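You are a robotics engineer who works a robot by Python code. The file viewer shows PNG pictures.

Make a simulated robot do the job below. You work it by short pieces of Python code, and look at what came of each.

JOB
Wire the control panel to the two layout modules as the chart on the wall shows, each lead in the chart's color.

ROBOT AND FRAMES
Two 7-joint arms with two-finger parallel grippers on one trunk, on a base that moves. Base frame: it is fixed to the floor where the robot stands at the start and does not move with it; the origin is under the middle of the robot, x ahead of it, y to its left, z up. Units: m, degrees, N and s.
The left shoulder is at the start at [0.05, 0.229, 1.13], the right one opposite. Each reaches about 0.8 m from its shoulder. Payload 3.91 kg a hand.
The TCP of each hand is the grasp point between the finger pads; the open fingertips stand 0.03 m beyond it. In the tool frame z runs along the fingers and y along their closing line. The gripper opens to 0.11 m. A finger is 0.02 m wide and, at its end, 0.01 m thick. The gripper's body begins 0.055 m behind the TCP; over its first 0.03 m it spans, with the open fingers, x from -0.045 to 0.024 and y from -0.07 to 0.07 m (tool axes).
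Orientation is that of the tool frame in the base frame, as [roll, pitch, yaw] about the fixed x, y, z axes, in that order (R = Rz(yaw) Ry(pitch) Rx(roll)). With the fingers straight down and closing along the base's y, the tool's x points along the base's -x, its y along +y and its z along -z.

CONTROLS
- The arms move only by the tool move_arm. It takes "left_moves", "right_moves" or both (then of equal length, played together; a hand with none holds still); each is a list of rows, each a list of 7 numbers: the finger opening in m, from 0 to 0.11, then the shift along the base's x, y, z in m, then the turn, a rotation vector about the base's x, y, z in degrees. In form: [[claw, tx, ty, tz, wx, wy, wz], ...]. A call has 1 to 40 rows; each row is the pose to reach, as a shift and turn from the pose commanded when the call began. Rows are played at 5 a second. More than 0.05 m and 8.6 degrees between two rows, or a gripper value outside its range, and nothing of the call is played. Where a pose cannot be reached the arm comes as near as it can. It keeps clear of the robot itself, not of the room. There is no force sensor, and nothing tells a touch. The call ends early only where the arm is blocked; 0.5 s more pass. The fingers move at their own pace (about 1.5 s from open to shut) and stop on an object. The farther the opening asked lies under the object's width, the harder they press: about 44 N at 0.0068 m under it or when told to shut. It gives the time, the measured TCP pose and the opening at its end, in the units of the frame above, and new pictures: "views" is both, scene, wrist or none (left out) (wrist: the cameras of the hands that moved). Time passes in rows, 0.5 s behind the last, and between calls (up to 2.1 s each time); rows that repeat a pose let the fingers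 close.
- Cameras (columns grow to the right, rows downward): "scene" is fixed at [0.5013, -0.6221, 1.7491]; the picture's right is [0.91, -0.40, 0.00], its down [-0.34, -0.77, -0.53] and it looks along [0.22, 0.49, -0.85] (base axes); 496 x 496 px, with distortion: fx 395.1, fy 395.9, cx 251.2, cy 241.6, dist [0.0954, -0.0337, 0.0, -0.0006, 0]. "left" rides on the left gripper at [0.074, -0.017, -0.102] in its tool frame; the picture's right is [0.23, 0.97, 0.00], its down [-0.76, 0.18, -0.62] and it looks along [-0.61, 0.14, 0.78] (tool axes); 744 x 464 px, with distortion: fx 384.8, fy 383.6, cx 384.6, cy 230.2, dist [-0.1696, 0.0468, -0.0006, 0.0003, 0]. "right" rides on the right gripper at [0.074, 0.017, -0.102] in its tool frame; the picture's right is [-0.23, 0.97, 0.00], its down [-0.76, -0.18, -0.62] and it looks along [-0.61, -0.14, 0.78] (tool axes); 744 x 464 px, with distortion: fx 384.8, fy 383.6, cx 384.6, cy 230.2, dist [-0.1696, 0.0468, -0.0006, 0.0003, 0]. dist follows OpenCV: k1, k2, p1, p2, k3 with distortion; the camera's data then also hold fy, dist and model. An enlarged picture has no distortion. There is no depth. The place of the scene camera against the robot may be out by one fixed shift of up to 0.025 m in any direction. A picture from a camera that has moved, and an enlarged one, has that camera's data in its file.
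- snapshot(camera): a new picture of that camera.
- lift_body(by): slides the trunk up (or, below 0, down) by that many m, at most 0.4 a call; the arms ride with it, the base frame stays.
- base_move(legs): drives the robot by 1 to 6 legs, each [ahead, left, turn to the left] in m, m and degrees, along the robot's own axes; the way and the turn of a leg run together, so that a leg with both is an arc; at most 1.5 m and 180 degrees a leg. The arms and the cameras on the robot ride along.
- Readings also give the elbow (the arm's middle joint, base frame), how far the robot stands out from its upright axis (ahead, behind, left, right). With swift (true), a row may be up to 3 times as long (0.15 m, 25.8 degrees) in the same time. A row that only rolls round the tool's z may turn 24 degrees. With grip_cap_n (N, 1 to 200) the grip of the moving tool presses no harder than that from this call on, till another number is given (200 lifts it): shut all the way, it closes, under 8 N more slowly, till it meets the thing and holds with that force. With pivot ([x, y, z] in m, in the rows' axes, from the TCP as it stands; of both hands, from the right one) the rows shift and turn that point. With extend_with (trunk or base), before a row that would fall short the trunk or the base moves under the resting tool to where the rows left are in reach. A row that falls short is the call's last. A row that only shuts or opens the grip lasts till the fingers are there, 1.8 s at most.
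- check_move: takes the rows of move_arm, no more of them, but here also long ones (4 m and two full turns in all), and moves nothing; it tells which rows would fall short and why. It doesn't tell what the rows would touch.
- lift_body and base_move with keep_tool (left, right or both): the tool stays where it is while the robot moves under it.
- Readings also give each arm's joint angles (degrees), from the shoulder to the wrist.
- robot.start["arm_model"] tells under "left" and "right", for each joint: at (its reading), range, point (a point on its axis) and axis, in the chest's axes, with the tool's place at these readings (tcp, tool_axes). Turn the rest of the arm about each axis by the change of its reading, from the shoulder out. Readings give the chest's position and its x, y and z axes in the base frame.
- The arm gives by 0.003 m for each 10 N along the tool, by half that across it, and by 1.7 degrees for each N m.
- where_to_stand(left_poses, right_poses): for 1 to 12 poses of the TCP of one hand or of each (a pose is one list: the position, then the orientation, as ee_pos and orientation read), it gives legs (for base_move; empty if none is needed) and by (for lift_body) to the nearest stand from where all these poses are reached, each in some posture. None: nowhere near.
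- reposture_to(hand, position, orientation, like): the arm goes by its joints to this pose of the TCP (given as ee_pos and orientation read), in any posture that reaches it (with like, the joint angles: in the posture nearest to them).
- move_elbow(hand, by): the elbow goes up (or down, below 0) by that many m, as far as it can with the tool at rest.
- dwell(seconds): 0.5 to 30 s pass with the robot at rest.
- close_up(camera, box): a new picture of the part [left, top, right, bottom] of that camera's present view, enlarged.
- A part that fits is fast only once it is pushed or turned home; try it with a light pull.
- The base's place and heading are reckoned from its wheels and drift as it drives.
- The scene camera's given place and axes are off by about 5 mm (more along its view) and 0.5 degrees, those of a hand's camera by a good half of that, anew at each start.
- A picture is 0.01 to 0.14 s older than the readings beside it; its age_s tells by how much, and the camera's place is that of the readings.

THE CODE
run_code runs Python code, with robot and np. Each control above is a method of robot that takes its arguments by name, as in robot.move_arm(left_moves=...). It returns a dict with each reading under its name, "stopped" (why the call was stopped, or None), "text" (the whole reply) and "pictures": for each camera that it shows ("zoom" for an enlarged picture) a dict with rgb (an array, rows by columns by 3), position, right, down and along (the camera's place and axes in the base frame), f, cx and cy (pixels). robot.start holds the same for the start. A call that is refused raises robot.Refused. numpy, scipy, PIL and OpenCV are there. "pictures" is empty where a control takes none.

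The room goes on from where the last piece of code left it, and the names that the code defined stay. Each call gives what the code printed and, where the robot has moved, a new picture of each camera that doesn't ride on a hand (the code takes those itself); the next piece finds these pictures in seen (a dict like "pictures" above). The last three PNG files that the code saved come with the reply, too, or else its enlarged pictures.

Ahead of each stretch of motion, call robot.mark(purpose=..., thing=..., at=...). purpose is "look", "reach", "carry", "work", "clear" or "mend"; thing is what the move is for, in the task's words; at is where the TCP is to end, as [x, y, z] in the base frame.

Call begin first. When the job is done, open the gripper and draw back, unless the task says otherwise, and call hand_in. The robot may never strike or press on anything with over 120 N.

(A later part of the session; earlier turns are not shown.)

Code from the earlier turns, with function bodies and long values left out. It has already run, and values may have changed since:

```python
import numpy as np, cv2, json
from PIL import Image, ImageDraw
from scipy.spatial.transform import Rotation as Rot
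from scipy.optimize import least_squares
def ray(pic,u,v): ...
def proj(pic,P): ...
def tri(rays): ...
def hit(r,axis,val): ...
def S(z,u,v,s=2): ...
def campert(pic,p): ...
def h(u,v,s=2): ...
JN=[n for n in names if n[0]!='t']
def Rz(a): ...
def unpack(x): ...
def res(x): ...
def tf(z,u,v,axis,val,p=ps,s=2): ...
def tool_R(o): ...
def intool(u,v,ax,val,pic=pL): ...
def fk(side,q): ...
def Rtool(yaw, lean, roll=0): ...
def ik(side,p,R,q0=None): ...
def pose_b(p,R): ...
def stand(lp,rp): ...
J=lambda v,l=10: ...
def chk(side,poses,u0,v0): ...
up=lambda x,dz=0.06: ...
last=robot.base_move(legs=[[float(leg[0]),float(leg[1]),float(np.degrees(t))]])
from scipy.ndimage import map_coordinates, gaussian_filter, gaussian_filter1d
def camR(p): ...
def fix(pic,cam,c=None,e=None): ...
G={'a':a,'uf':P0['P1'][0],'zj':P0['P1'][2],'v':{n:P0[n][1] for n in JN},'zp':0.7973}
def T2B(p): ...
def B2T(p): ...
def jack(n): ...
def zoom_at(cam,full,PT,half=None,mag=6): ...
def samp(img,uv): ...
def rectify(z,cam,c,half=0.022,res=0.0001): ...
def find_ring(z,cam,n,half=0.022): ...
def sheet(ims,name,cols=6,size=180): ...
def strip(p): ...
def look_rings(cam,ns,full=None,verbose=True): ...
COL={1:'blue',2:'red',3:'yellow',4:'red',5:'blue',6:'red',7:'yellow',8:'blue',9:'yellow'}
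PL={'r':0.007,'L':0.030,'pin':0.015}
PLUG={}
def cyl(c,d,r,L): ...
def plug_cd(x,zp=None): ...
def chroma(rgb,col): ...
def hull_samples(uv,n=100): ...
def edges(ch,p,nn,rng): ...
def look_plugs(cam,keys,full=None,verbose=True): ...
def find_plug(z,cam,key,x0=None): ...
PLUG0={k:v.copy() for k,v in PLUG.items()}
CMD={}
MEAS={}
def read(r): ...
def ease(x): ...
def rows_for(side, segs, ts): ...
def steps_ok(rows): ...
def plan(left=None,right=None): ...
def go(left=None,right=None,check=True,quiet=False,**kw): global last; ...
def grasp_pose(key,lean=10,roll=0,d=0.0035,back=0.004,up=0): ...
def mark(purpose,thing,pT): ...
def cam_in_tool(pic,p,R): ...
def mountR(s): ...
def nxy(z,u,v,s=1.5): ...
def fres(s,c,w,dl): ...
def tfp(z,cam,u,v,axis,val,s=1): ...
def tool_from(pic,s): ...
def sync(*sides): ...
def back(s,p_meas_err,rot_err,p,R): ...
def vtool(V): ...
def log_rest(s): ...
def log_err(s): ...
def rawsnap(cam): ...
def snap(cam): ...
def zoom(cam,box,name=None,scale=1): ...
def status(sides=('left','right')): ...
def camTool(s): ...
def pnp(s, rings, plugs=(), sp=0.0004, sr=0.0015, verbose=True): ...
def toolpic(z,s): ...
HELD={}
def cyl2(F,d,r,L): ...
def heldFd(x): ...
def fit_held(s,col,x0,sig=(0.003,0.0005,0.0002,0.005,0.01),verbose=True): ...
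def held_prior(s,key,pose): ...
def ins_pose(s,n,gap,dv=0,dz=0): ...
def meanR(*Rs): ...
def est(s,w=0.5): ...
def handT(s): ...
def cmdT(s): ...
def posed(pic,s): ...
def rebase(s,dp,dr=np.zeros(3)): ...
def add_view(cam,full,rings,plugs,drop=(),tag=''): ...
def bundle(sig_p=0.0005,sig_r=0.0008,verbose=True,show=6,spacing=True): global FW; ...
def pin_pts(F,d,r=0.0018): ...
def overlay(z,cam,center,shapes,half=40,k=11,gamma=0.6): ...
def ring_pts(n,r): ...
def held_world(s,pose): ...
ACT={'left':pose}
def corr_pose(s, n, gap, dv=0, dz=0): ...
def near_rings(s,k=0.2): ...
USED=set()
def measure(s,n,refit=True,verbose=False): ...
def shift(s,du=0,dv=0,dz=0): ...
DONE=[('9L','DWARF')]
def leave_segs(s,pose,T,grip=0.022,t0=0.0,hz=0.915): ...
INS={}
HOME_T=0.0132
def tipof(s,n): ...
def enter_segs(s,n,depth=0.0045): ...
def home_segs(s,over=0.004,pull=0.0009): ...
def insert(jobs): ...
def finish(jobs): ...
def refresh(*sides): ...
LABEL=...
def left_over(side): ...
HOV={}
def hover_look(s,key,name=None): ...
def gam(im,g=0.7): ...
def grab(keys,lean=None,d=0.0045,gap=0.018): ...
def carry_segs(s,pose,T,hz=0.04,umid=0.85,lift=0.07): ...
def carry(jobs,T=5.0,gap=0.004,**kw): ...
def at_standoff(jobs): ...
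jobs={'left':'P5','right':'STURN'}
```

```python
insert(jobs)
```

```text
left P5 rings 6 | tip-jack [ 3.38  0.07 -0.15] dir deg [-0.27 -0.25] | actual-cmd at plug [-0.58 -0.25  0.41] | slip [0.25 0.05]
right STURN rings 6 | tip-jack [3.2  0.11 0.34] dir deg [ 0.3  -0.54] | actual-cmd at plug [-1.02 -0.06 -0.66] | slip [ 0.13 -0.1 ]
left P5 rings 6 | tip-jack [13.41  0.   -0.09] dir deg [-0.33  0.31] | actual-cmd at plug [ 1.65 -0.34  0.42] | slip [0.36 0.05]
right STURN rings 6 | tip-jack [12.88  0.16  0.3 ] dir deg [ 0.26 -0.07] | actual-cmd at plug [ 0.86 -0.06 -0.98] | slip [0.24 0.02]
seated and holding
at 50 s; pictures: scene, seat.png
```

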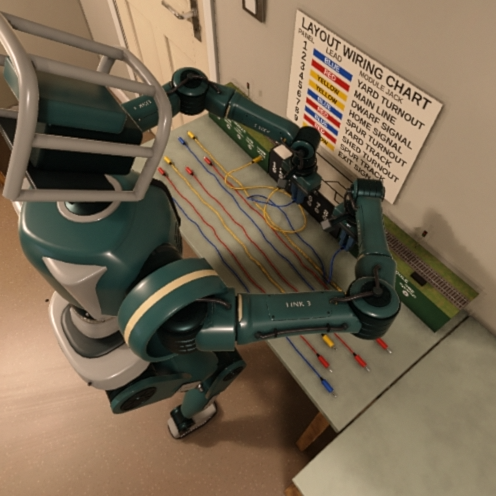

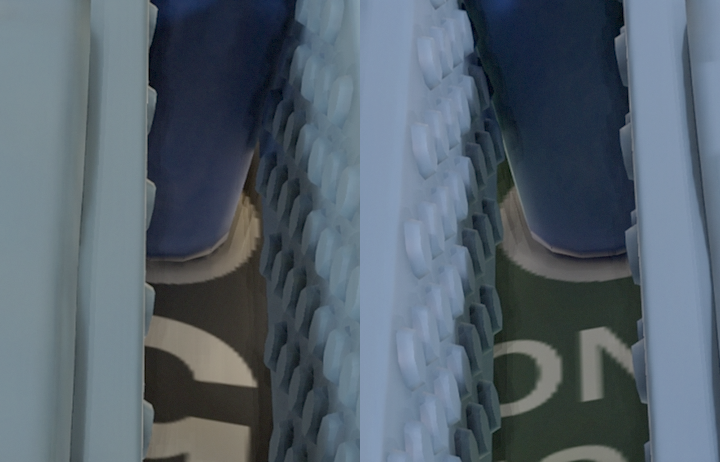

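```python
def next_lead(jobs,no,T=5.0,lean=None,hz=0.925,up=0.028):
    lean=lean or {}
    for s,n in jobs.items(): USED.add(n); DONE.append((HELD[s]['key'],n))
    keys={'left':'%dL'%no,'right':'%dR'%no}
    mark('reach','the two plugs of a %s lead'%COL[no],grasp_pose(keys['left'],lean.get('left',0),0,d=0.0045)[0])
    go(**{s:leave_segs(s,grasp_pose(k,lean.get(s,0),0,d=0.0045,up=up),T,hz=hz) for s,k in keys.items()},quiet=True)
    return keys
def at_hover(keys):
    status(list(keys)); fs=[]
    for s,k in keys.items():
        log_rest(s); f,o,pg=hover_look(s,k); pnp(s,o,pg,sp=0.0006,sr=0.001); fs.append(f['rgb'][:330])
    Image.fromarray(np.concatenate(fs,0)).save('wr.png')
keys=next_lead(jobs,6)
```

```text
at 56 s; pictures: scene
```

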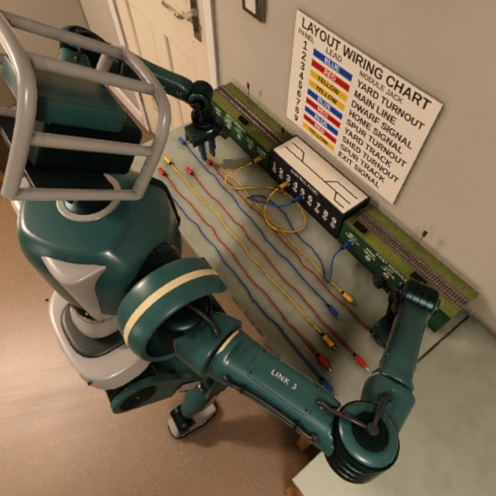

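```python
at_hover(keys)
```

```text
left cmd [0.7851 0.0797 0.86  ] err mm [ 0.3  0.3 -1.2] deg [-0.2  0.1 -0.1] gap 0.0213 q [104, 61, -122, 107, -89, 68, -45]
right cmd [ 0.7856 -0.6546  0.86  ] err mm [-1.2 -1.3  0.1] deg [ 0.2 -0.   0. ] gap 0.0214 q [85, 74, -99, 97, -92, 76, -66]
left 6L inl 0.96 r 0.0059 L 0.0280 rms 0.09 [-0.4 -0.1  0.4]
left 4L inl 1.00 r 0.0058 L 0.0280 rms 0.05 [-0.9 -0.1  0.5]
left 3L inl 0.70 r 0.0060 L 0.0280 rms 0.09 [-1.1 -4.2  1.2]
left 2L inl 0.99 r 0.0058 L 0.0280 rms 0.08 [-1.5  0.2 -0.1]
left 1L inl 1.00 r 0.0059 L 0.0280 rms 0.07 [-1.6 -0.   0.6]
left pnp n 6 shift mm [ 0.34  0.55 -0.88] deg [-0.01 -0.02 -0.01] res 0.5
right 6R inl 0.95 r 0.0058 L 0.0280 rms 0.08 [-0.2  0.6 -0.1]
right 4R inl 1.00 r 0.0058 L 0.0280 rms 0.06 [ 0.1  0.6 -0.5]
right 3R inl 0.99 r 0.0059 L 0.0280 rms 0.08 [-0.1  0.2 -0. ]
right 2R inl 0.98 r 0.0058 L 0.0280 rms 0.03 [0.2 0.3 0. ]
right 1R inl 0.83 r 0.0058 L 0.0280 rms 0.05 [ 0.2  0.4 -0.4]
right pnp n 4 shift mm [ 0.23 -0.28  0.43] deg [-0.01 -0.   -0.02] res 0.5
at 56 s; pictures: wr.png
```

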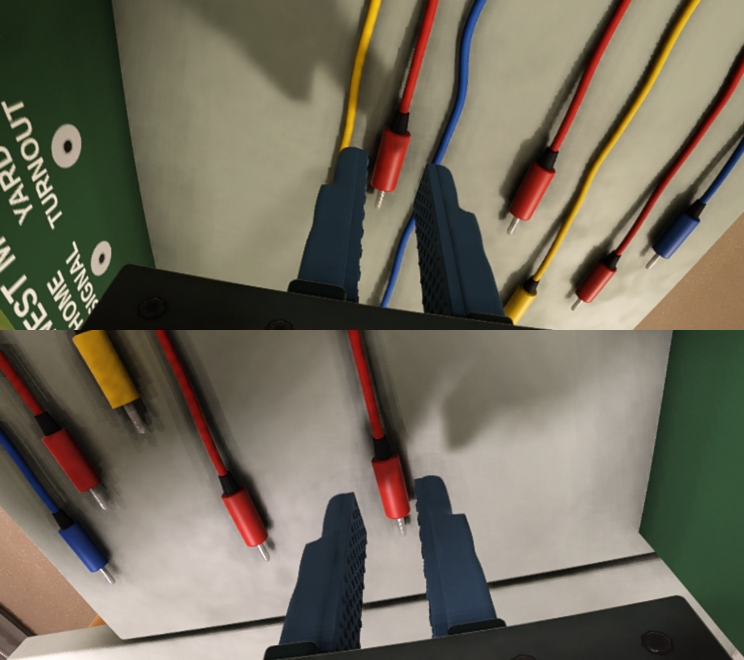

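```python
def footprint(s,key,gap=0.0165,name='fp'):
    f,o,pg=HOV[s]; q=[q for q in pg if q['key']==key][0]; c,d=plug_cd(q['x']); n=np.array([-d[1],d[0],0]); c=c-0.004*d; c[2]=G['zp']-0.004
    z=zoom_at(s,f,c,mag=3); im=z['rgb'].copy()
    for sg in (1,-1):
        P=[c+d*x+n*sg*y for x,y in ((-.01,gap/2),(.01,gap/2),(.01,gap/2+.01),(-.01,gap/2+.01))]
        cv2.polylines(im,[(proj(fix(z,s),T2B(P))*16).astype(np.int32)],True,(255,0,255),1,cv2.LINE_AA,4)
    Image.fromarray(im).save(name+'.png')
footprint('left','6L')
```

```text
at 56 s; pictures: fp.png
```

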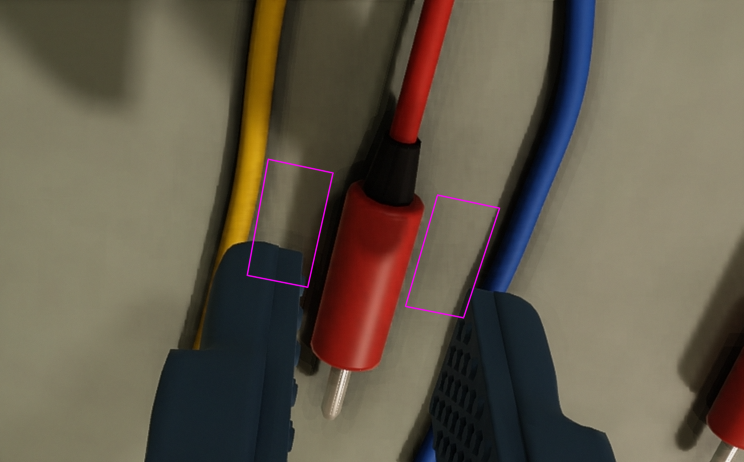

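```python
for s in HOV: add_view(s,*HOV[s],tag='h6')
grab(keys,gap=0.016,d=0.004)
```

```text
left pnp n 5 shift mm [0.18 0.59 0.26] deg [ 0.    0.04 -0.07] res 0.7
left held: front [-18.7   -0.06  27.92] pitch,yaw [ 0.1 -0. ] prior [-18.4    0.    27.91] n 28 rms px 0.2
left gap 0.0102
right pnp n 3 shift mm [ 0.05 -0.18  0.59] deg [-0.    0.01 -0.01] res 0.9
right held: front [-19.45   0.06  25.97] pitch,yaw [-0.17  0.1 ] prior [-18.48   0.    25.97] n 20 rms px 0.2
right gap 0.0105
at 58 s; pictures: scene, held.png
```

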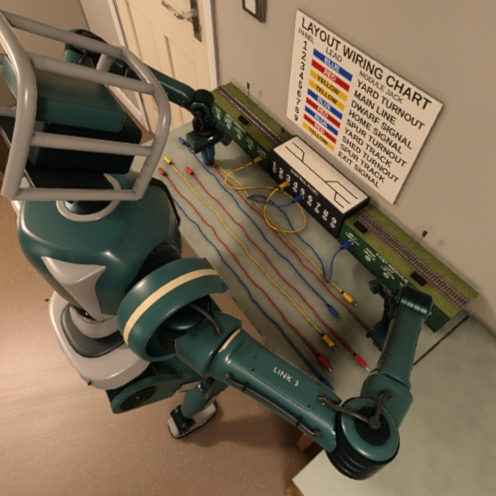

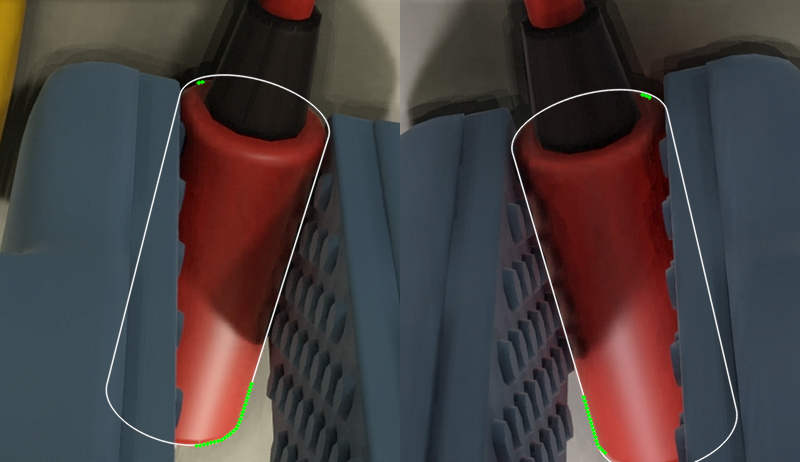

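```python
import inspect
_zoom=zoom
def zoom(cam,box,name=None,scale=1):
    if list(box)==[311,138,459,230]: box=[305,138,465,238]
    return _zoom(cam,box,name,scale)
for s in ('left','right'):
    x0=HELD[s]['x'].copy(); x0[1]=0; x0[4]=0
    HELD[s]['x'],vis,z=fit_held(s,'red',x0,sig=(0.003,0.0002,0.0001,0.002,0.003))
jobs={'left':'YTRACK','right':'P6'}
carry(jobs)
```

```text
left held: front [-18.72  -0.07  27.92] pitch,yaw [ 0.1 -0. ] prior [-18.7    0.    27.92] n 28 rms px 0.2
right held: front [-19.11   0.03  25.98] pitch,yaw [-0.16  0.09] prior [-19.45   0.    25.97] n 37 rms px 0.3
at 64 s; pictures: scene, 564_zoom.png, 565_zoom.png
```

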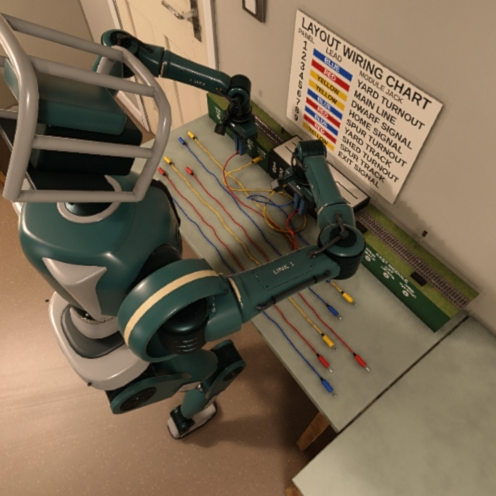

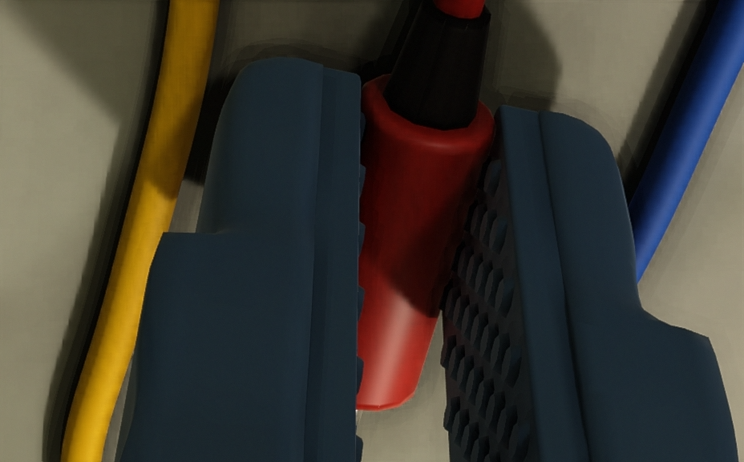

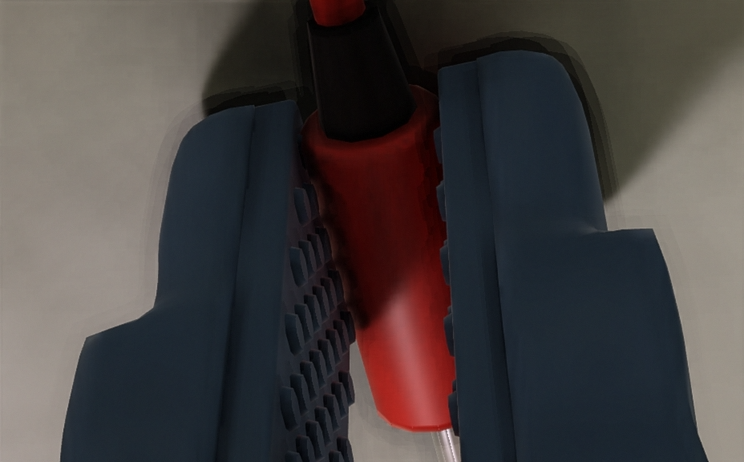

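```python
at_standoff(jobs)
```

```text
left cmd [0.8722 0.0257 0.8701] err mm [0.9 0.2 0.3] deg [0.1 0.3 0. ] gap 0.0102 q [98, 44, -115, 87, -82, 71, -138]
right cmd [ 0.872  -0.2575  0.8683] err mm [ 0.8 -0.8  1.1] deg [ 0.3 -0.  -0.1] gap 0.0105 q [85, 12, -95, 74, -92, 82, -118]
left YTRACK rings 5 | tip-jack [-3.37  0.44  0.25] dir deg [ 0.04 -0.31] | actual-cmd at plug [0.63 0.44 0.32] | slip [0.08 0.11]
right P6 rings 4 | tip-jack [-3.13 -0.73  0.74] dir deg [-0.11  0.05] | actual-cmd at plug [ 0.87 -0.7   0.73] | slip [ 0.11 -0.05]
at 64 s; pictures: wr.png, held.png
```

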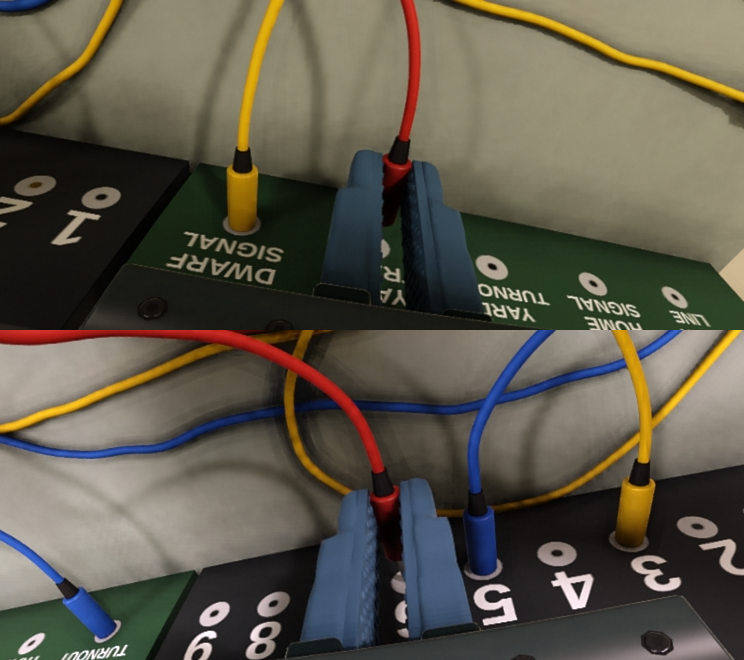

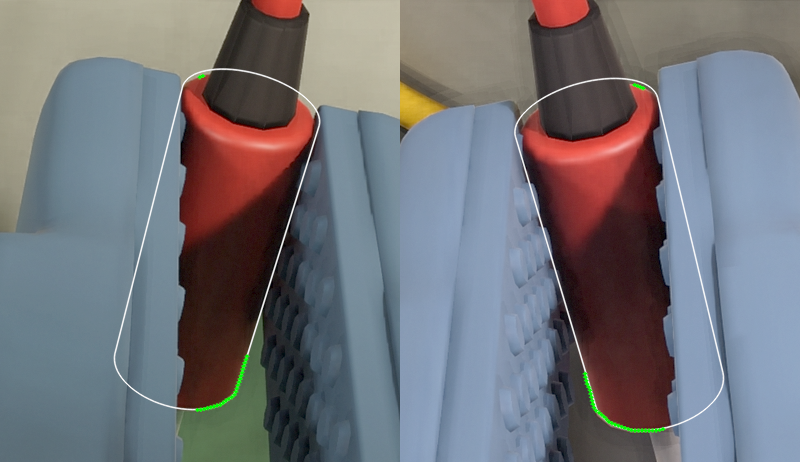

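```python
insert(jobs)
```

```text
left YTRACK rings 5 | tip-jack [ 3.29  0.   -0.29] dir deg [0.05 0.22] | actual-cmd at plug [-0.58  0.43 -0.02] | slip [0.09 0.08]
right P6 rings 4 | tip-jack [ 3.35  0.28 -0.32] dir deg [-0.17 -0.42] | actual-cmd at plug [-0.28 -0.39  0.51] | slip [ 0.14 -0.02]
left YTRACK rings 5 | tip-jack [13.28  0.1  -0.25] dir deg [0.08 0.3 ] | actual-cmd at plug [1.62 0.51 0.14] | slip [0.31 0.02]
right P6 rings 4 | tip-jack [ 9.71  0.23 -0.34] dir deg [-0.25 -0.51] | actual-cmd at plug [-1.71 -0.55  0.67] | slip [0.16 0.05]
NOT HOME
at 70 s; pictures: scene, seat.png
```

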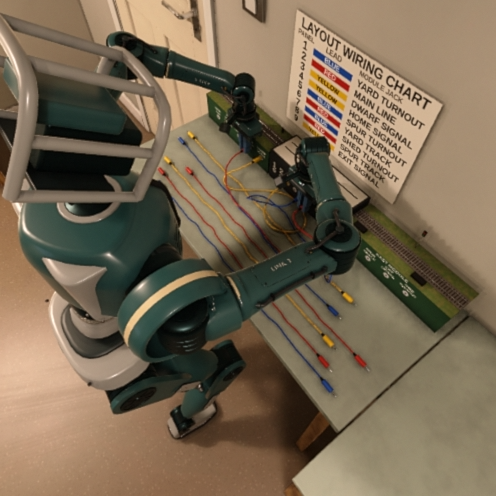

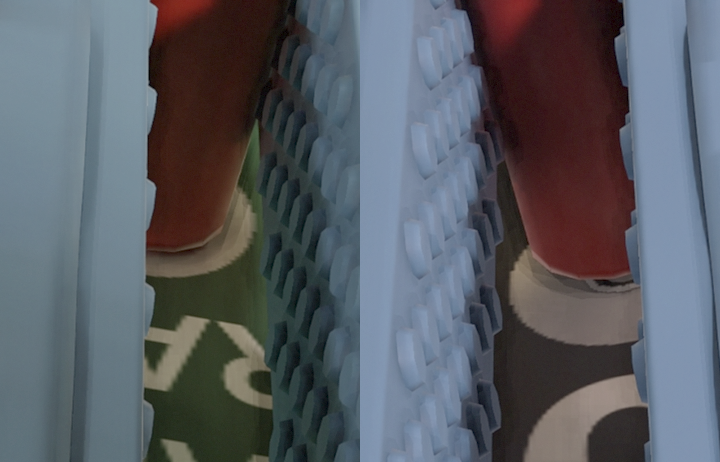

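```python
print(last['text'])
fS=snap('scene'); z=zoom_at('scene',fS,jack('P6')+[-0.02,0,0.08],mag=3.2); Image.fromarray(gam(cv2.resize(z['rgb'],None,fx=1.6,fy=1.6,interpolation=cv2.INTER_CUBIC))).save('sc.png')
Image.fromarray(gam(snap('right')['rgb'])).save('wr.png')
```

```text
time_s: 69.7
left_ee_pos: [0.8605, 0.2317, 0.8692]
left_orientation: [-180.0, 0.4, -166.4]
left_finger_gap: 0.0102
left_joint angles: [97.8, 42.1, -114.5, 83.5, -82.0, 71.4, -140.5]
left_elbow: [0.5916, 0.3358, 1.151]
right_ee_pos: [0.921, -0.0436, 0.8688]
right_orientation: [-179.6, -0.7, -166.9]
right_finger_gap: 0.0105
right_joint angles: [85.3, 10.2, -95.7, 68.5, -91.5, 83.0, -121.6]
right_elbow: [0.8086, -0.3182, 1.0972]
left joints allow a turn about the tool's z of: [30.0, -320.0]
right joints allow a turn about the tool's z of: [290.0, -50.0]
trunk travel left (down, up): [-0.346, 0.157]
robot x, y, heading: [0.4035, -0.1406, 13.0]
stands out: [0.576, 0.295, 0.495, 0.329]
chest position: [0.4025, -0.1407, 1.1252]
chest axes: [[0.9746, 0.2241, 0.0006], [-0.2241, 0.9746, 0.0002], [-0.0005, -0.0003, 1.0]]
at 70 s; pictures: sc.png, wr.png
```

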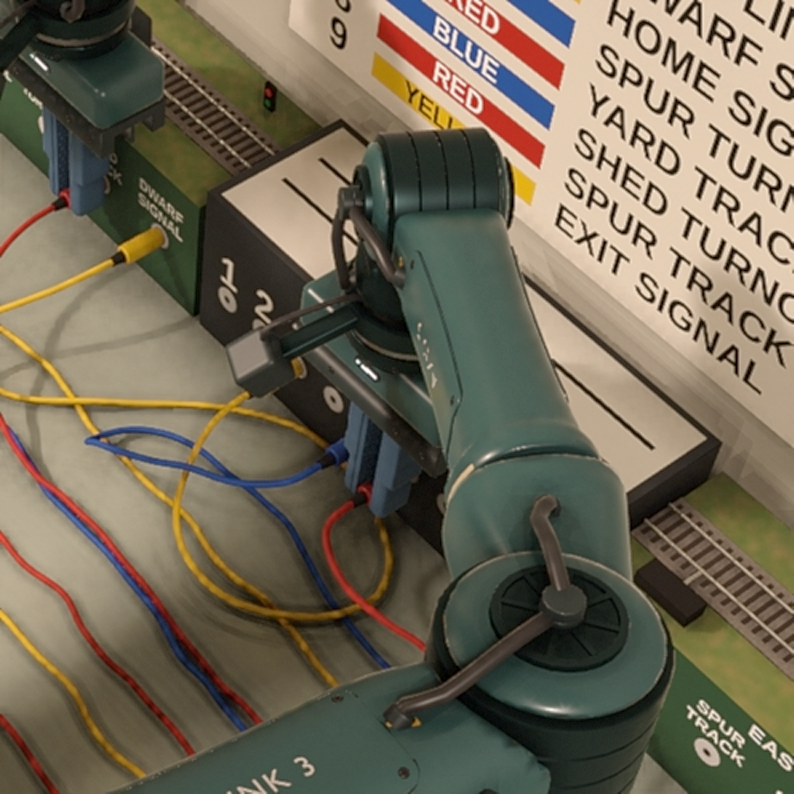

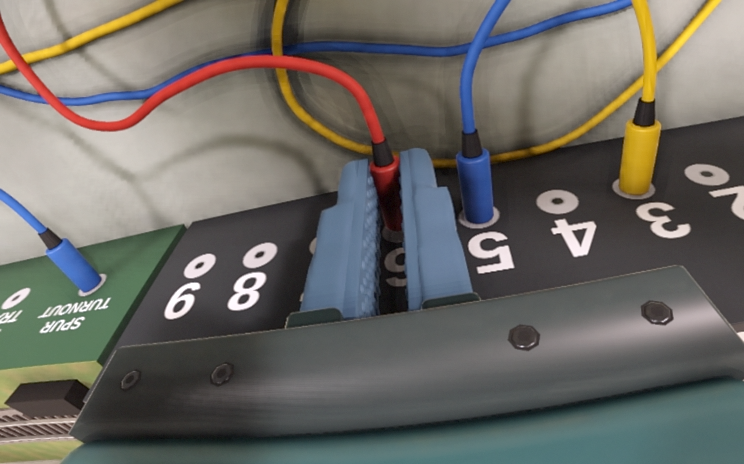

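```python
mark('work','red plug home in panel jack 6',ins_pose('right','P6',-HOME_T)[0])
go(right=[(shift('right',0.0069,0,0.0002),None,None,0,1.0),(None,None,None,1.0,1.2)],quiet=True); status(['right']); f,o,vis=measure('right','P6'); print(last['time_s'])
z=zoom('right',[324,185,448,262]); Image.fromarray(np.concatenate([gam(z['rgb'][:,200:560],0.6),gam(vis[:,200:560],0.6)],1)).save('seat.png')
```

```text
right cmd [ 0.8943 -0.2566  0.8676] err mm [-4.1 -0.1  1.5] deg [-0.1  1.  -0.1] gap 0.0105 q [85, 9, -95, 66, -91, 83, -123]
right P6 rings 4 | tip-jack [13.77  0.21 -0.43] dir deg [-0.08 -1.03] | actual-cmd at plug [-4.55 -0.61  0.5 ] | slip [ 0.2  -0.03]
71.0
at 71 s; pictures: scene, seat.png
```

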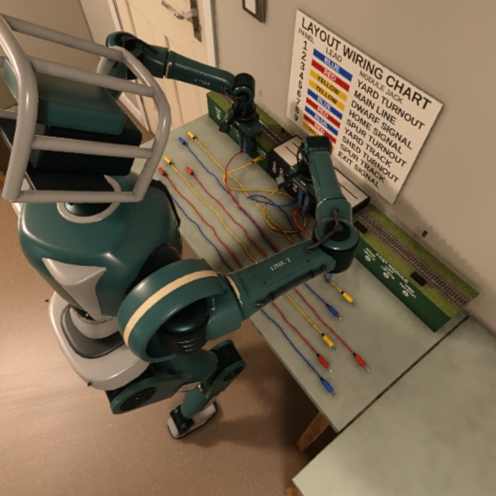

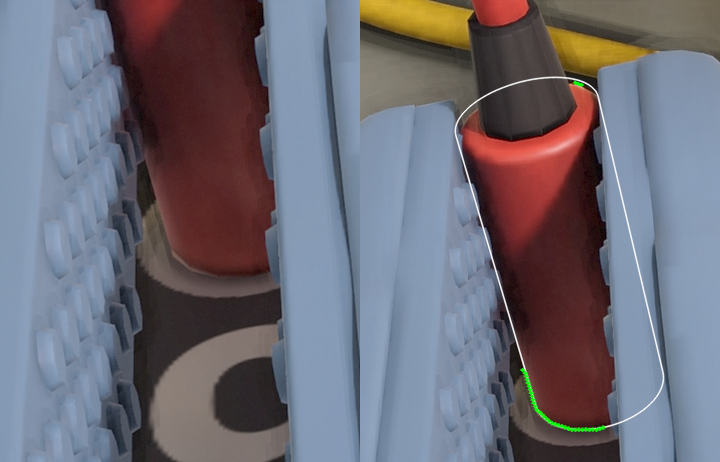

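```python
mark('work','light pull on the red plug in panel jack 6',shift('right',-0.0063))
go(right=[(shift('right',-0.0063),None,None,0,0.6)],quiet=True); refresh('right'); f,o,vis=measure('right','P6')
z=zoom('right',[324,185,448,262]); Image.fromarray(gam(z['rgb'][:,200:560],0.6)).save('seat.png')
def finish(jobs,over=0.0057,pull=0.0009):
    base={}
    for s,n in jobs.items():
        t=tipof(s,n); base[s]=INS[s][0]
    go(**{s:[(base[s]+[HOME_T+over,0,0],None,None,0,1.2),(None,None,None,1.2,1.4)] for s in jobs},quiet=True); refresh(*jobs)
    for s,n in jobs.items(): measure(s,n)
    if any(tipof(s,n)[0]<0.0124 for s,n in jobs.items()): print('NOT HOME, still pressing'); seat_pic(jobs); return False
    return pull_test(jobs,pull)
def seat_pic(jobs):
    Image.fromarray(np.concatenate([gam(zoom(s,[324,185,448,262])['rgb'][60:,200:560],0.6) for s in jobs],1)).save('seat.png')
def pull_test(jobs,pull=0.0009):
    t0={s:tipof(s,n)[0] for s,n in jobs.items()}
    go(**{s:[(np.r_[INS[s][0][0]+t0[s]-pull,cmdT(s)[0][1:]],None,None,0,0.6)] for s in jobs},quiet=True); refresh(*jobs); ok=True
    for s,n in jobs.items(): measure(s,n); ok&=tipof(s,n)[0]>t0[s]-0.0003
    seat_pic(jobs); print('seated and holding' if ok else 'CAME BACK'); return ok
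fS=snap('scene')
for k in left_over('L')+left_over('R'):
    z=zoom_at('scene',fS,plug_cd(PLUG[k])[0],mag=6)
    try:
        o=find_plug(z,'scene',k); print(k,'inl %.2f'%o['inl'],np.round((o['x']-PLUG[k])*[1000,1000,57.3],1))
    except Exception as e: print(k,'-')
```

```text
right P6 rings 4 | tip-jack [13.79  0.18 -0.33] dir deg [-0.17 -0.21] | actual-cmd at plug [ 1.76 -0.62  0.41] | slip [ 0.2  -0.07]
7L inl 1.00 [-0.  -0.2  0.8]
6L inl 0.26 [-2.   1.3  7. ]
5L inl 1.00 [-0.1 -0.1 -0.8]
4L inl 1.00 [ 0.  -0.3  0. ]
3L inl 1.00 [-0.  -0.3  1.1]
2L inl 1.00 [ 0.  -0.4  0.2]
1L -
7R inl 0.87 [-0.3  0.7  0. ]
6R inl 0.43 [ 0.4 -0.6 -4.5]
5R inl 0.80 [-0.1  1.   0. ]
4R inl 1.00 [0.  0.3 0. ]
3R inl 0.99 [0.1 0.5 0. ]
2R inl 0.98 [0.  0.5 0. ]
1R inl 1.00 [0.  0.4 0. ]
at 72 s; pictures: scene, seat.png
```

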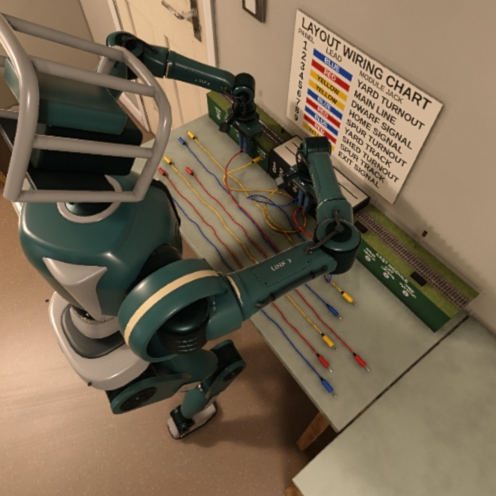

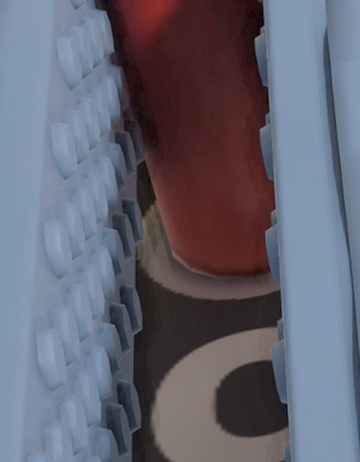

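```python
def chk2(s,poses):
    rows=[]
    for p,R in poses:
        rows.append([0.02]+[float(x) for x in T2B(p)-CMD[s]['p']]+[float(x) for x in np.degrees(Rot.from_matrix(Rz(G['a'])@R@CMD[s]['R'].T).as_rotvec())])
    return robot.check_move(**{s+'_moves':rows})['text']
def jp(n,lean,du=0,dz=0):
    R=Rtool(0,lean); return jack(n)+[-0.018+du,0,dz]-0.026*R[:,2],R
for s,n in (('right','P1'),('right','P2'),('left','P8'),('left','P9')):
    for ln in (0,6,10):
        print(s,n,ln,chk2(s,[jp(n,ln,-0.03,0.05),jp(n,ln,-0.018),jp(n,ln,0.008)])[:150])
        q,e,mg=ik(s,jp(n,ln)[0]@Rz(np.radians(0.5)).T-np.array([0.359,-0.2275,1.128]),jp(n,ln)[1],MEAS[s]['q']); print(np.round(q),round(mg,1))
```

```text
right P1 0 right hand would fall short: row 3 (row 3: joint 2 at its end (1 is at the shoulder); short by 0.013 m and 0.0 degrees; no clear posture reaches the l
[  82.  -23.  -90.   28.  -97.   84. -129.] 0.0
right P1 6 every row is in reach
[  82.  -21.  -92.   36. -100.   81. -122.] 2.5
right P1 10 every row is in reach
[  82.  -18.  -93.   44. -104.   79. -117.] 5.3
right P2 0 every row is in reach
[  83.  -16.  -93.   37.  -93.   84. -126.] 6.6
right P2 6 every row is in reach
[  83.  -12.  -94.   48.  -98.   81. -119.] 10.8
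right P2 10 every row is in reach
[  84.  -10.  -95.   54. -102.   79. -114.] 12.8
left P8 0 left hand would fall short: row 1, 2, 3 (row 1: the arm would meet the other arm; short by 0.152 m and 0.0 degrees; no clear posture reaches the last 
[  84.  -12.  -95.   43.  -92.   83. -125.] 11.3
left P8 6 left hand would fall short: row 1, 2, 3 (row 1: the arm would meet the other arm; short by 0.153 m and 2.0 degrees; the last pose is in reach with the
[  84.   -8.  -96.   53.  -97.   80. -118.] 14.9
left P8 10 left hand would fall short: row 1, 2, 3 (row 1: the arm would meet the other arm; short by 0.153 m and 5.0 degrees; the last pose is in reach with the
[  84.   -6.  -96.   59. -101.   78. -113.] 16.7
left P9 0 left hand would fall short: row 1, 2, 3 (row 1: the arm would meet the other arm; short by 0.181 m and 0.0 degrees; no clear posture reaches the last 
[  82.  -21.  -92.   29.  -94.   84. -129.] 2.1
left P9 6 left hand would fall short: row 1, 2, 3 (row 1: the arm would meet the other arm; short by 0.183 m and 3.0 degrees; the last pose is in reach with the
[  83.  -16.  -93.   43.  -99.   81. -120.] 7.5
left P9 10 left hand would fall short: row 1, 2, 3 (row 1: the arm would meet the other arm; short by 0.183 m and 5.0 degrees; the last pose is in reach with the
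[  83.  -13.  -94.   49. -103.   79. -115.] 9.8
at 72 s; pictures: scene
```

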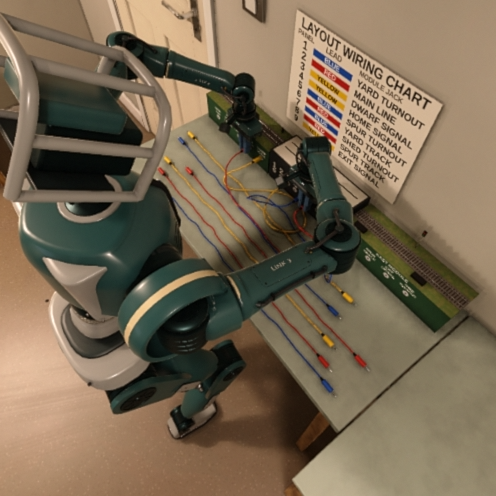

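```python
lean={'right':10}
keys=next_lead(jobs,5,T=4.6,lean=lean,hz=0.93)
```

```text
at 78 s; pictures: scene
```

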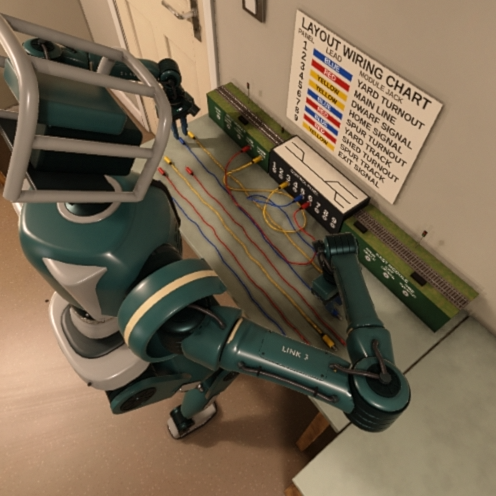

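```python
at_hover(keys)
```

```text
left cmd [0.7665 0.2072 0.86  ] err mm [-0.   1.4  0.3] deg [-0.   0.1  0. ] gap 0.0214 q [106, 78, -122, 100, -89, 73, -67]
right cmd [ 0.7504 -0.5226  0.8596] err mm [-0.3 -0.3 -0. ] deg [-0.1  0.1 -0.1] gap 0.0215 q [86, 60, -101, 116, -103, 86, -32]
left 7L inl 0.95 r 0.0059 L 0.0280 rms 0.08 [ 0.9 -0.9 -0.3]
left 5L inl 1.00 r 0.0058 L 0.0280 rms 0.07 [ 0.9 -0.8 -0.9]
left 3L inl 0.96 r 0.0059 L 0.0280 rms 0.05 [ 0.7 -0.8  0. ]
left 2L inl 0.95 r 0.0059 L 0.0280 rms 0.03 [ 0.6 -0.8 -0. ]
left pnp n 4 shift mm [-0.84  0.85 -0.11] deg [ 0.01 -0.01  0.02] res 0.6
right 7R inl 0.97 r 0.0059 L 0.0280 rms 0.10 [-0.4 -0.1  2.2]
right 5R inl 0.94 r 0.0056 L 0.0280 rms 0.10 [-0.2 -0.1  2.8]
right 4R inl 0.50 r 0.0058 L 0.0280 rms 0.14 [-0.3  7.2  1.7]
right 3R inl 0.37 r 0.0060 L 0.0280 rms 0.05 [-0.2 -1.6  0. ]
right 2R inl 0.99 r 0.0058 L 0.0280 rms 0.03 [-0.3 -0.2 -0.2]
right 1R inl 0.39 r 0.0056 L 0.0280 rms 0.11 [-0.1  0.1  1. ]
right pnp n 4 shift mm [ 0.28  0.   -0.22] deg [ 0.01  0.04 -0.01] res 1.2
at 78 s; pictures: wr.png
```

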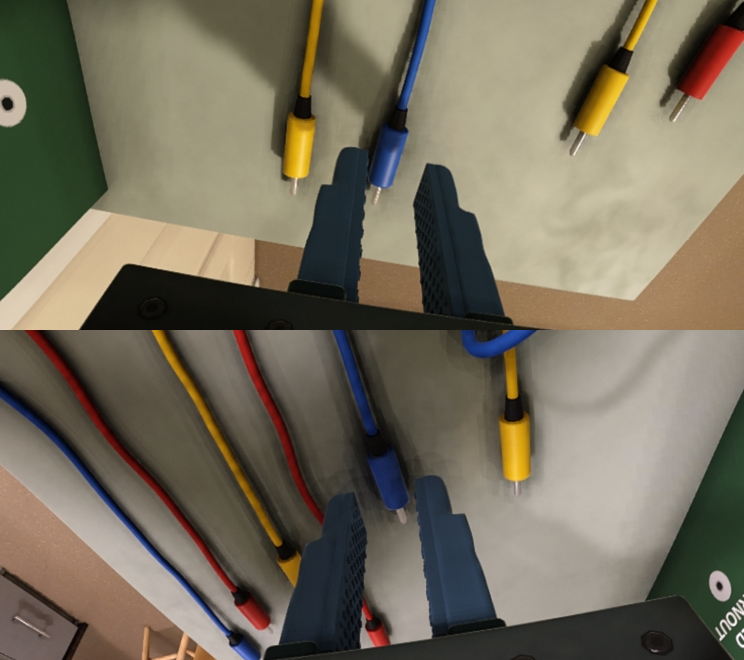

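```python
def grab(keys,lean=None,d=0.005,gap=0.018):
    sg={}; lean=lean or {}
    for s,key in keys.items():
        f,o,pg=HOV[s]; pa,Ra=pnp(s,o,pg,sp=0.0006,sr=0.001,verbose=False); pc,Rc=cmdT(s); cp,cR=camTool(s)
        for q in pg:
            if q['inl']>0.85 or q['key']==key:
                c=hit((pa+Ra@cp,Ra@cR@np.r_[q['xy'],1]),2,G['zp']); PLUG[q['key']]=np.r_[c[:2],q['x'][2]]
        ln=lean.get(s,0); pd,Rd=grasp_pose(key,ln,0,d=d-0.01*np.sin(np.radians(ln))*0.7); p,R=pc+(pd-pa),Rd@Ra.T@Rc
        sg[s]=[(p,R,gap,0,1.2),(None,None,0.0,1.2,1.4),(None,None,None,1.4,1.6)]
    go(**sg,quiet=True); refresh(*keys); vs=[]
    for s,key in keys.items():
        f,o=look_rings(s,near_rings(s,0.16),verbose=False); _,pg=look_plugs(s,[k for k in left_over(key[1]) if k!=key],f,False)
        pose=pnp(s,o,pg,sp=0.0006,sr=0.001); PICK[s]=(f,o,pg,pose)
        x,vis,z=fit_held(s,COL[int(key[0])],held_prior(s,key,pose),sig=(0.003,0.0002,0.0001,0.002,0.003)); HELD[s]=dict(key=key,x=x,ref=z['rgb']); vs.append(gam(vis[:,180:580])); print(s,'gap',MEAS[s]['g'])
    Image.fromarray(np.concatenate(vs,1)).save('held.png')
PICK={}
grab(keys,lean)
```

```text
left pnp n 2 shift mm [-0.02  0.61  0.15] deg [-0.    0.01 -0.03] res 0.9
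left held: front [-18.83  -0.02  25.4 ] pitch,yaw [ 0.33 -0.06] prior [-18.43   0.    25.39] n 32 rms px 0.3
left gap 0.0105
right pnp n 1 shift mm [ 0.08 -0.08  0.1 ] deg [-0. -0. -0.] res 0.1
right held: front [-17.2    0.05  29.78] pitch,yaw [9.82 0.41] prior [-17.6    0.    29.78] n 33 rms px 0.8
right gap 0.0104
at 80 s; pictures: scene, held.png
```

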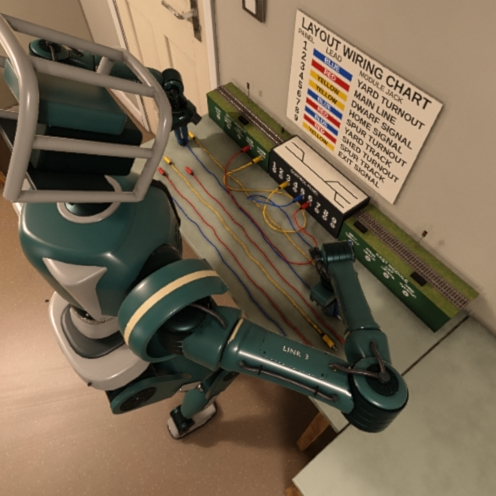

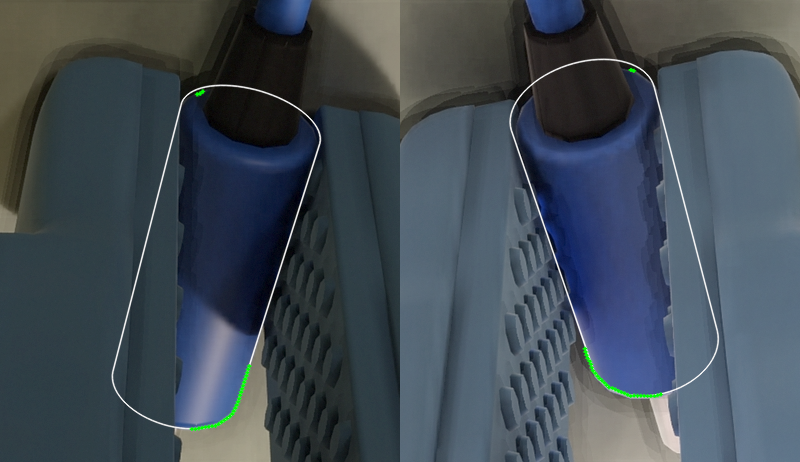

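```python
def with_pose(z,s,pose):
    q=dict(z); cp,cR=camTool(s); p,R=pose; q['position']=p+R@cp; q['right'],q['down'],q['along']=(R@cR).T; return q   # in table axes
RING=0.0081
def ring_edges(z,s,pose,n,rng=0.0012):
    zt=with_pose(z,s,pose); gray=gaussian_filter(z['rgb'].astype(np.float32).min(2),1.0)
    th=np.linspace(0,2*np.pi,90,endpoint=False); rs=np.arange(RING-rng-0.0004,RING+rng+0.0004,0.00004); c=jack(n)
    P=c+np.stack([np.zeros((90,len(rs))),np.outer(np.cos(th),rs),np.outer(np.sin(th),rs)],-1)
    pr=samp(gray,proj(zt,P.reshape(-1,3)).reshape(90,len(rs),2)); bad=np.isnan(pr).any(1); pr=np.nan_to_num(pr)
    d=-np.gradient(pr,axis=1); d[:,:10]=0; d[:,-10:]=0; j=d.argmax(1); sg=d.max(1)
    w=np.clip(d-0.5*sg[:,None],0,None)*(np.abs(np.arange(len(rs))[None]-j[:,None])<12); re=(w*rs).sum(1)/(w.sum(1)+1e-9)
    i=np.arange(90); vi=pr[i,np.clip(j-10,0,len(rs)-1)]; vo=pr[i,np.clip(j+10,0,len(rs)-1)]
    E=c+np.c_[0*th,re*np.cos(th),re*np.sin(th)]; uv=proj(zt,E); Ei=proj(zt,c+(E-c)*0.93)
    col=np.stack([np.nan_to_num(samp(z['rgb'][...,k].astype(np.float32),Ei)) for k in range(3)],1)
    ok=(~bad)&(vi>1.5*vo+8)&(col[:,0]>0.85*col[:,2])&(col[:,2]>0.5*col[:,0])
    return (uv[ok]-[z['cx'],z['cy']])/z['f']
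def pnp_edges(s,pose0,span=0.21,verbose=False):
    full=snap(s); p0,R0_=handT(s); cp,cR=camTool(s); Z={}
    for n in JN:
        if abs(G['v'][n]-p0[1])>span: continue
        uv=proj(fix(full,s),T2B(jack(n)))[0]; d=T2B(jack(n))-full['position']
        if not(8<uv[0]<736 and 8<uv[1]<456) or d@full['along']/np.linalg.norm(d)<0.6: continue
        Z[n]=zoom_at(s,full,jack(n),mag=float(np.clip(464/(0.04/np.linalg.norm(d)*full['f']),2,6)))
    pose=pose0; x=np.r_[pose0[0]-p0,Rot.from_matrix(pose0[1]@R0_.T).as_rotvec()]
    for rng in (0.0016,0.0006):
        ed={n:ring_edges(z,s,pose,n,rng) for n,z in Z.items()}; ed={n:e for n,e in ed.items() if len(e)>=14}
        if len(ed)<2: return pose0,{}
        xy=np.concatenate(list(ed.values())); C=np.concatenate([np.tile(jack(n),(len(e),1)) for n,e in ed.items()])
        def res(x):
            R=cv2.Rodrigues(x[3:].copy())[0]@R0_; o=p0+x[:3]+R@cp; D=np.c_[xy,np.ones(len(xy))]@(R@cR).T; P=o+D*((C[:,0]-o[0])/D[:,0])[:,None]
            return np.r_[(np.linalg.norm(P-C,axis=1)-RING)/0.00015,x[:3]/0.001,x[3:]/0.001]
        f=least_squares(res,x,x_scale=0.001,loss='cauchy',f_scale=1.0); x=f.x; pose=(p0+x[:3],cv2.Rodrigues(x[3:].copy())[0]@R0_)
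    info={n:len(e) for n,e in ed.items()}
    if verbose: print(s,info,'mad %.2f mm'%(np.median(np.abs(f.fun[:-6]))*0.15),'vs centres',np.round((pose[0]-pose0[0])*1000,2))
    return pose,info
def measure(s,n,verbose=False):
    f,o=look_rings(s,near_rings(s),verbose=False); p1=pnp(s,o,sp=0.001,sr=0.001,verbose=False); ACT[s],info=pnp_edges(s,p1,verbose=verbose)
    x0=HELD[s]['x']; x,vis,z=fit_held(s,COL[int(HELD[s]['key'][0])],x0,sig=(0.003,0.0003,0.0001,0.002,0.003),verbose=False)
    F,d=held_world(s,ACT[s]); pc,Rc=cmdT(s); F0,d0=heldFd(x0)
    print(s,n,'rings',sum(q['sc']>0.7 and q['inl']>0.8 for q in o),len(info),'| tip-jack',np.round((F+d*PL['pin']-jack(n))*1000,2),'dir deg',np.round(np.degrees(d[1:]),2),'| actual-cmd',np.round((F-(pc+Rc@F0))*1000,2),'| slip',np.round((x-x0)[:2]*1000,2))
    return f,o,vis
def at_standoff(jobs):
    status(list(jobs)); fs=[]; vs=[]
    for s,n in jobs.items():
        log_rest(s); f,o,vis=measure(s,n,True); fs.append(f['rgb'][:330]); vs.append(gam(vis[:,180:580],0.6))
    Image.fromarray(np.concatenate(fs,0)).save('wr.png'); Image.fromarray(np.concatenate(vs,1)).save('held.png')
jobs={'left':'YTURN','right':'P1'}
carry(jobs,hz=0.045,lift=0.08)
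```

```text
at 85 s; pictures: scene
```

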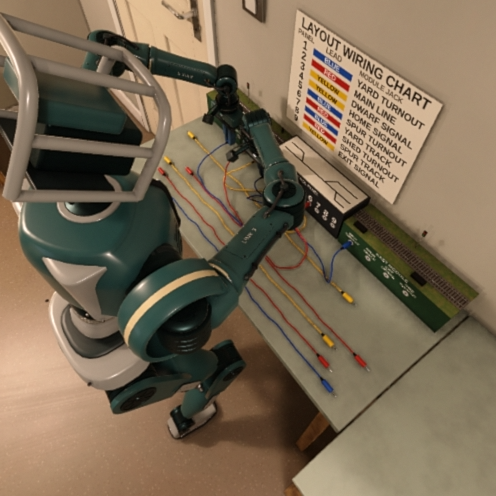

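```python
at_standoff(jobs)
```

```text
left cmd [0.872  0.0836 0.8675] err mm [1.3 0.1 1. ] deg [-0.2 -0.   0.2] gap 0.0106 q [98, 50, -115, 86, -83, 71, -146]
right cmd [ 0.869  -0.0974  0.8687] err mm [-0.  -0.9 -0.6] deg [ 0.   0.1 -0.3] gap 0.0104 q [85, -15, -98, 51, -98, 78, -111]
left {'MAIN': 90, 'HOME': 90, 'YTURN': 29, 'YTRACK': 62, 'DWARF': 62} mad 0.03 mm vs centres [ 0.19  0.02 -0.22]
left YTURN rings 2 5 | tip-jack [-3.18  0.46  0.42] dir deg [ 0.26 -0.08] | actual-cmd [0.82 0.4  0.44] | slip [0.1  0.05]
right {'YTRACK': 62, 'DWARF': 62, 'P1': 35, 'P3': 63, 'P4': 90, 'P5': 63, 'P6': 63, 'P7': 90} mad 0.03 mm vs centres [-0.1   0.06  0.28]
right P1 rings 2 8 | tip-jack [-3.9  -0.82  0.16] dir deg [-0.28 -0.13] | actual-cmd [ 0.11 -0.75  0.19] | slip [ 0.07 -0.08]
at 85 s; pictures: wr.png, held.png
```

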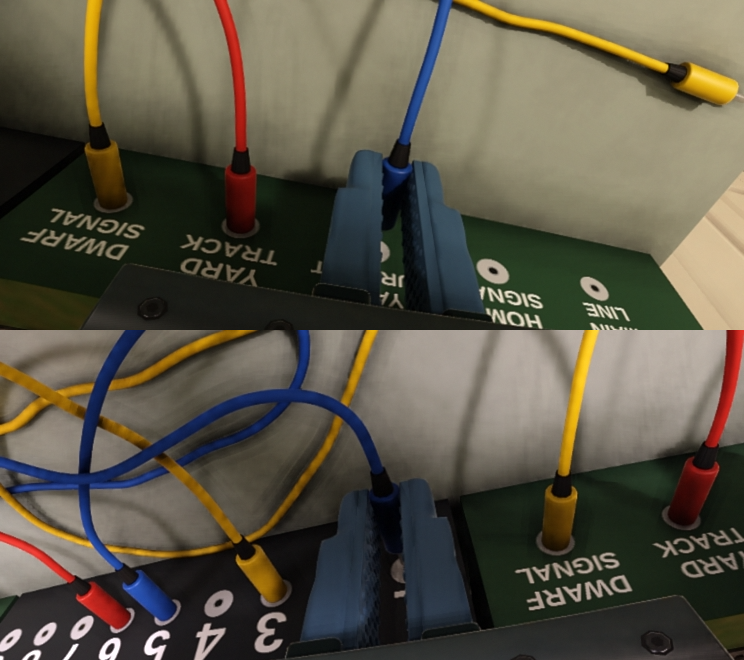

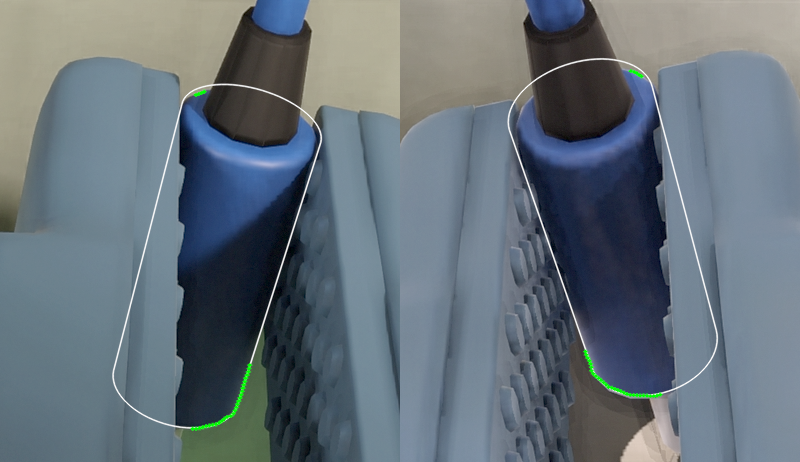

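```python
insert(jobs)
```

```text
left YTURN rings 2 5 | tip-jack [ 3.37  0.11 -0.3 ] dir deg [-0.29  0.08] | actual-cmd [-0.31  0.58  0.13] | slip [0.11 0.04]
right P1 rings 2 8 | tip-jack [3.13 0.22 0.09] dir deg [ 0.24 -0.15] | actual-cmd [-1.27 -0.59  0.32] | slip [ 0.01 -0.07]
left YTURN rings 2 5 | tip-jack [13.61  0.14 -0.34] dir deg [-0.24 -0.53] | actual-cmd [-4.47  0.6   0.23] | slip [ 0.32 -0.06]
right P1 rings 2 9 | tip-jack [13.26  0.23  0.04] dir deg [ 0.06 -0.68] | actual-cmd [-5.53 -0.54  0.39] | slip [ 0.04 -0.06]
left YTURN rings 2 5 | tip-jack [13.83  0.14 -0.27] dir deg [-0.25  0.21] | actual-cmd [1.94 0.6  0.13] | slip [ 0.29 -0.07]
right P1 rings 2 9 | tip-jack [13.26  0.21  0.08] dir deg [ 0.24 -0.01] | actual-cmd [ 1.01 -0.6   0.28] | slip [ 0.06 -0.05]
seated and holding
at 89 s; pictures: scene, seat.png
```

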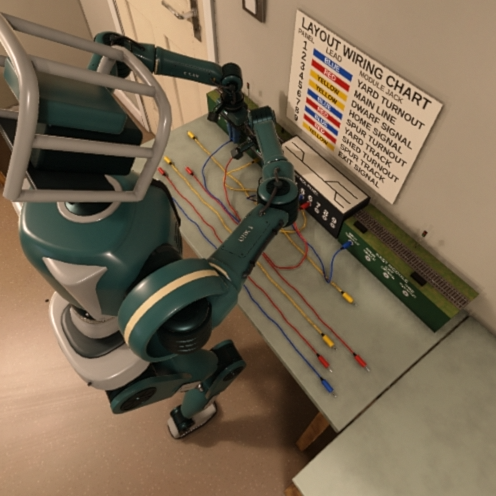

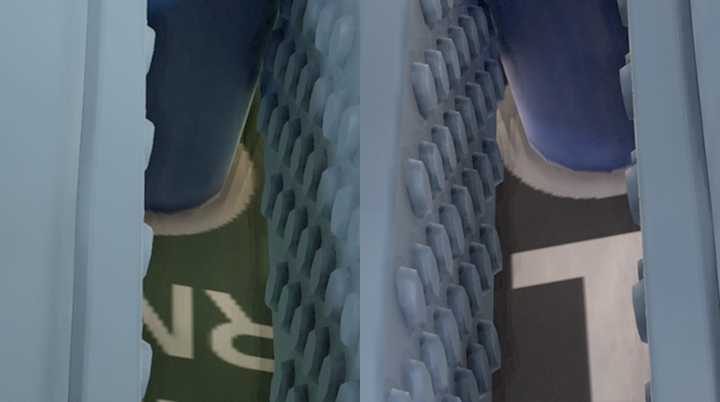

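```python
lean={}
keys=next_lead(jobs,7,T=4.8,lean=lean,hz=0.935)
```

```text
at 95 s; pictures: scene
```

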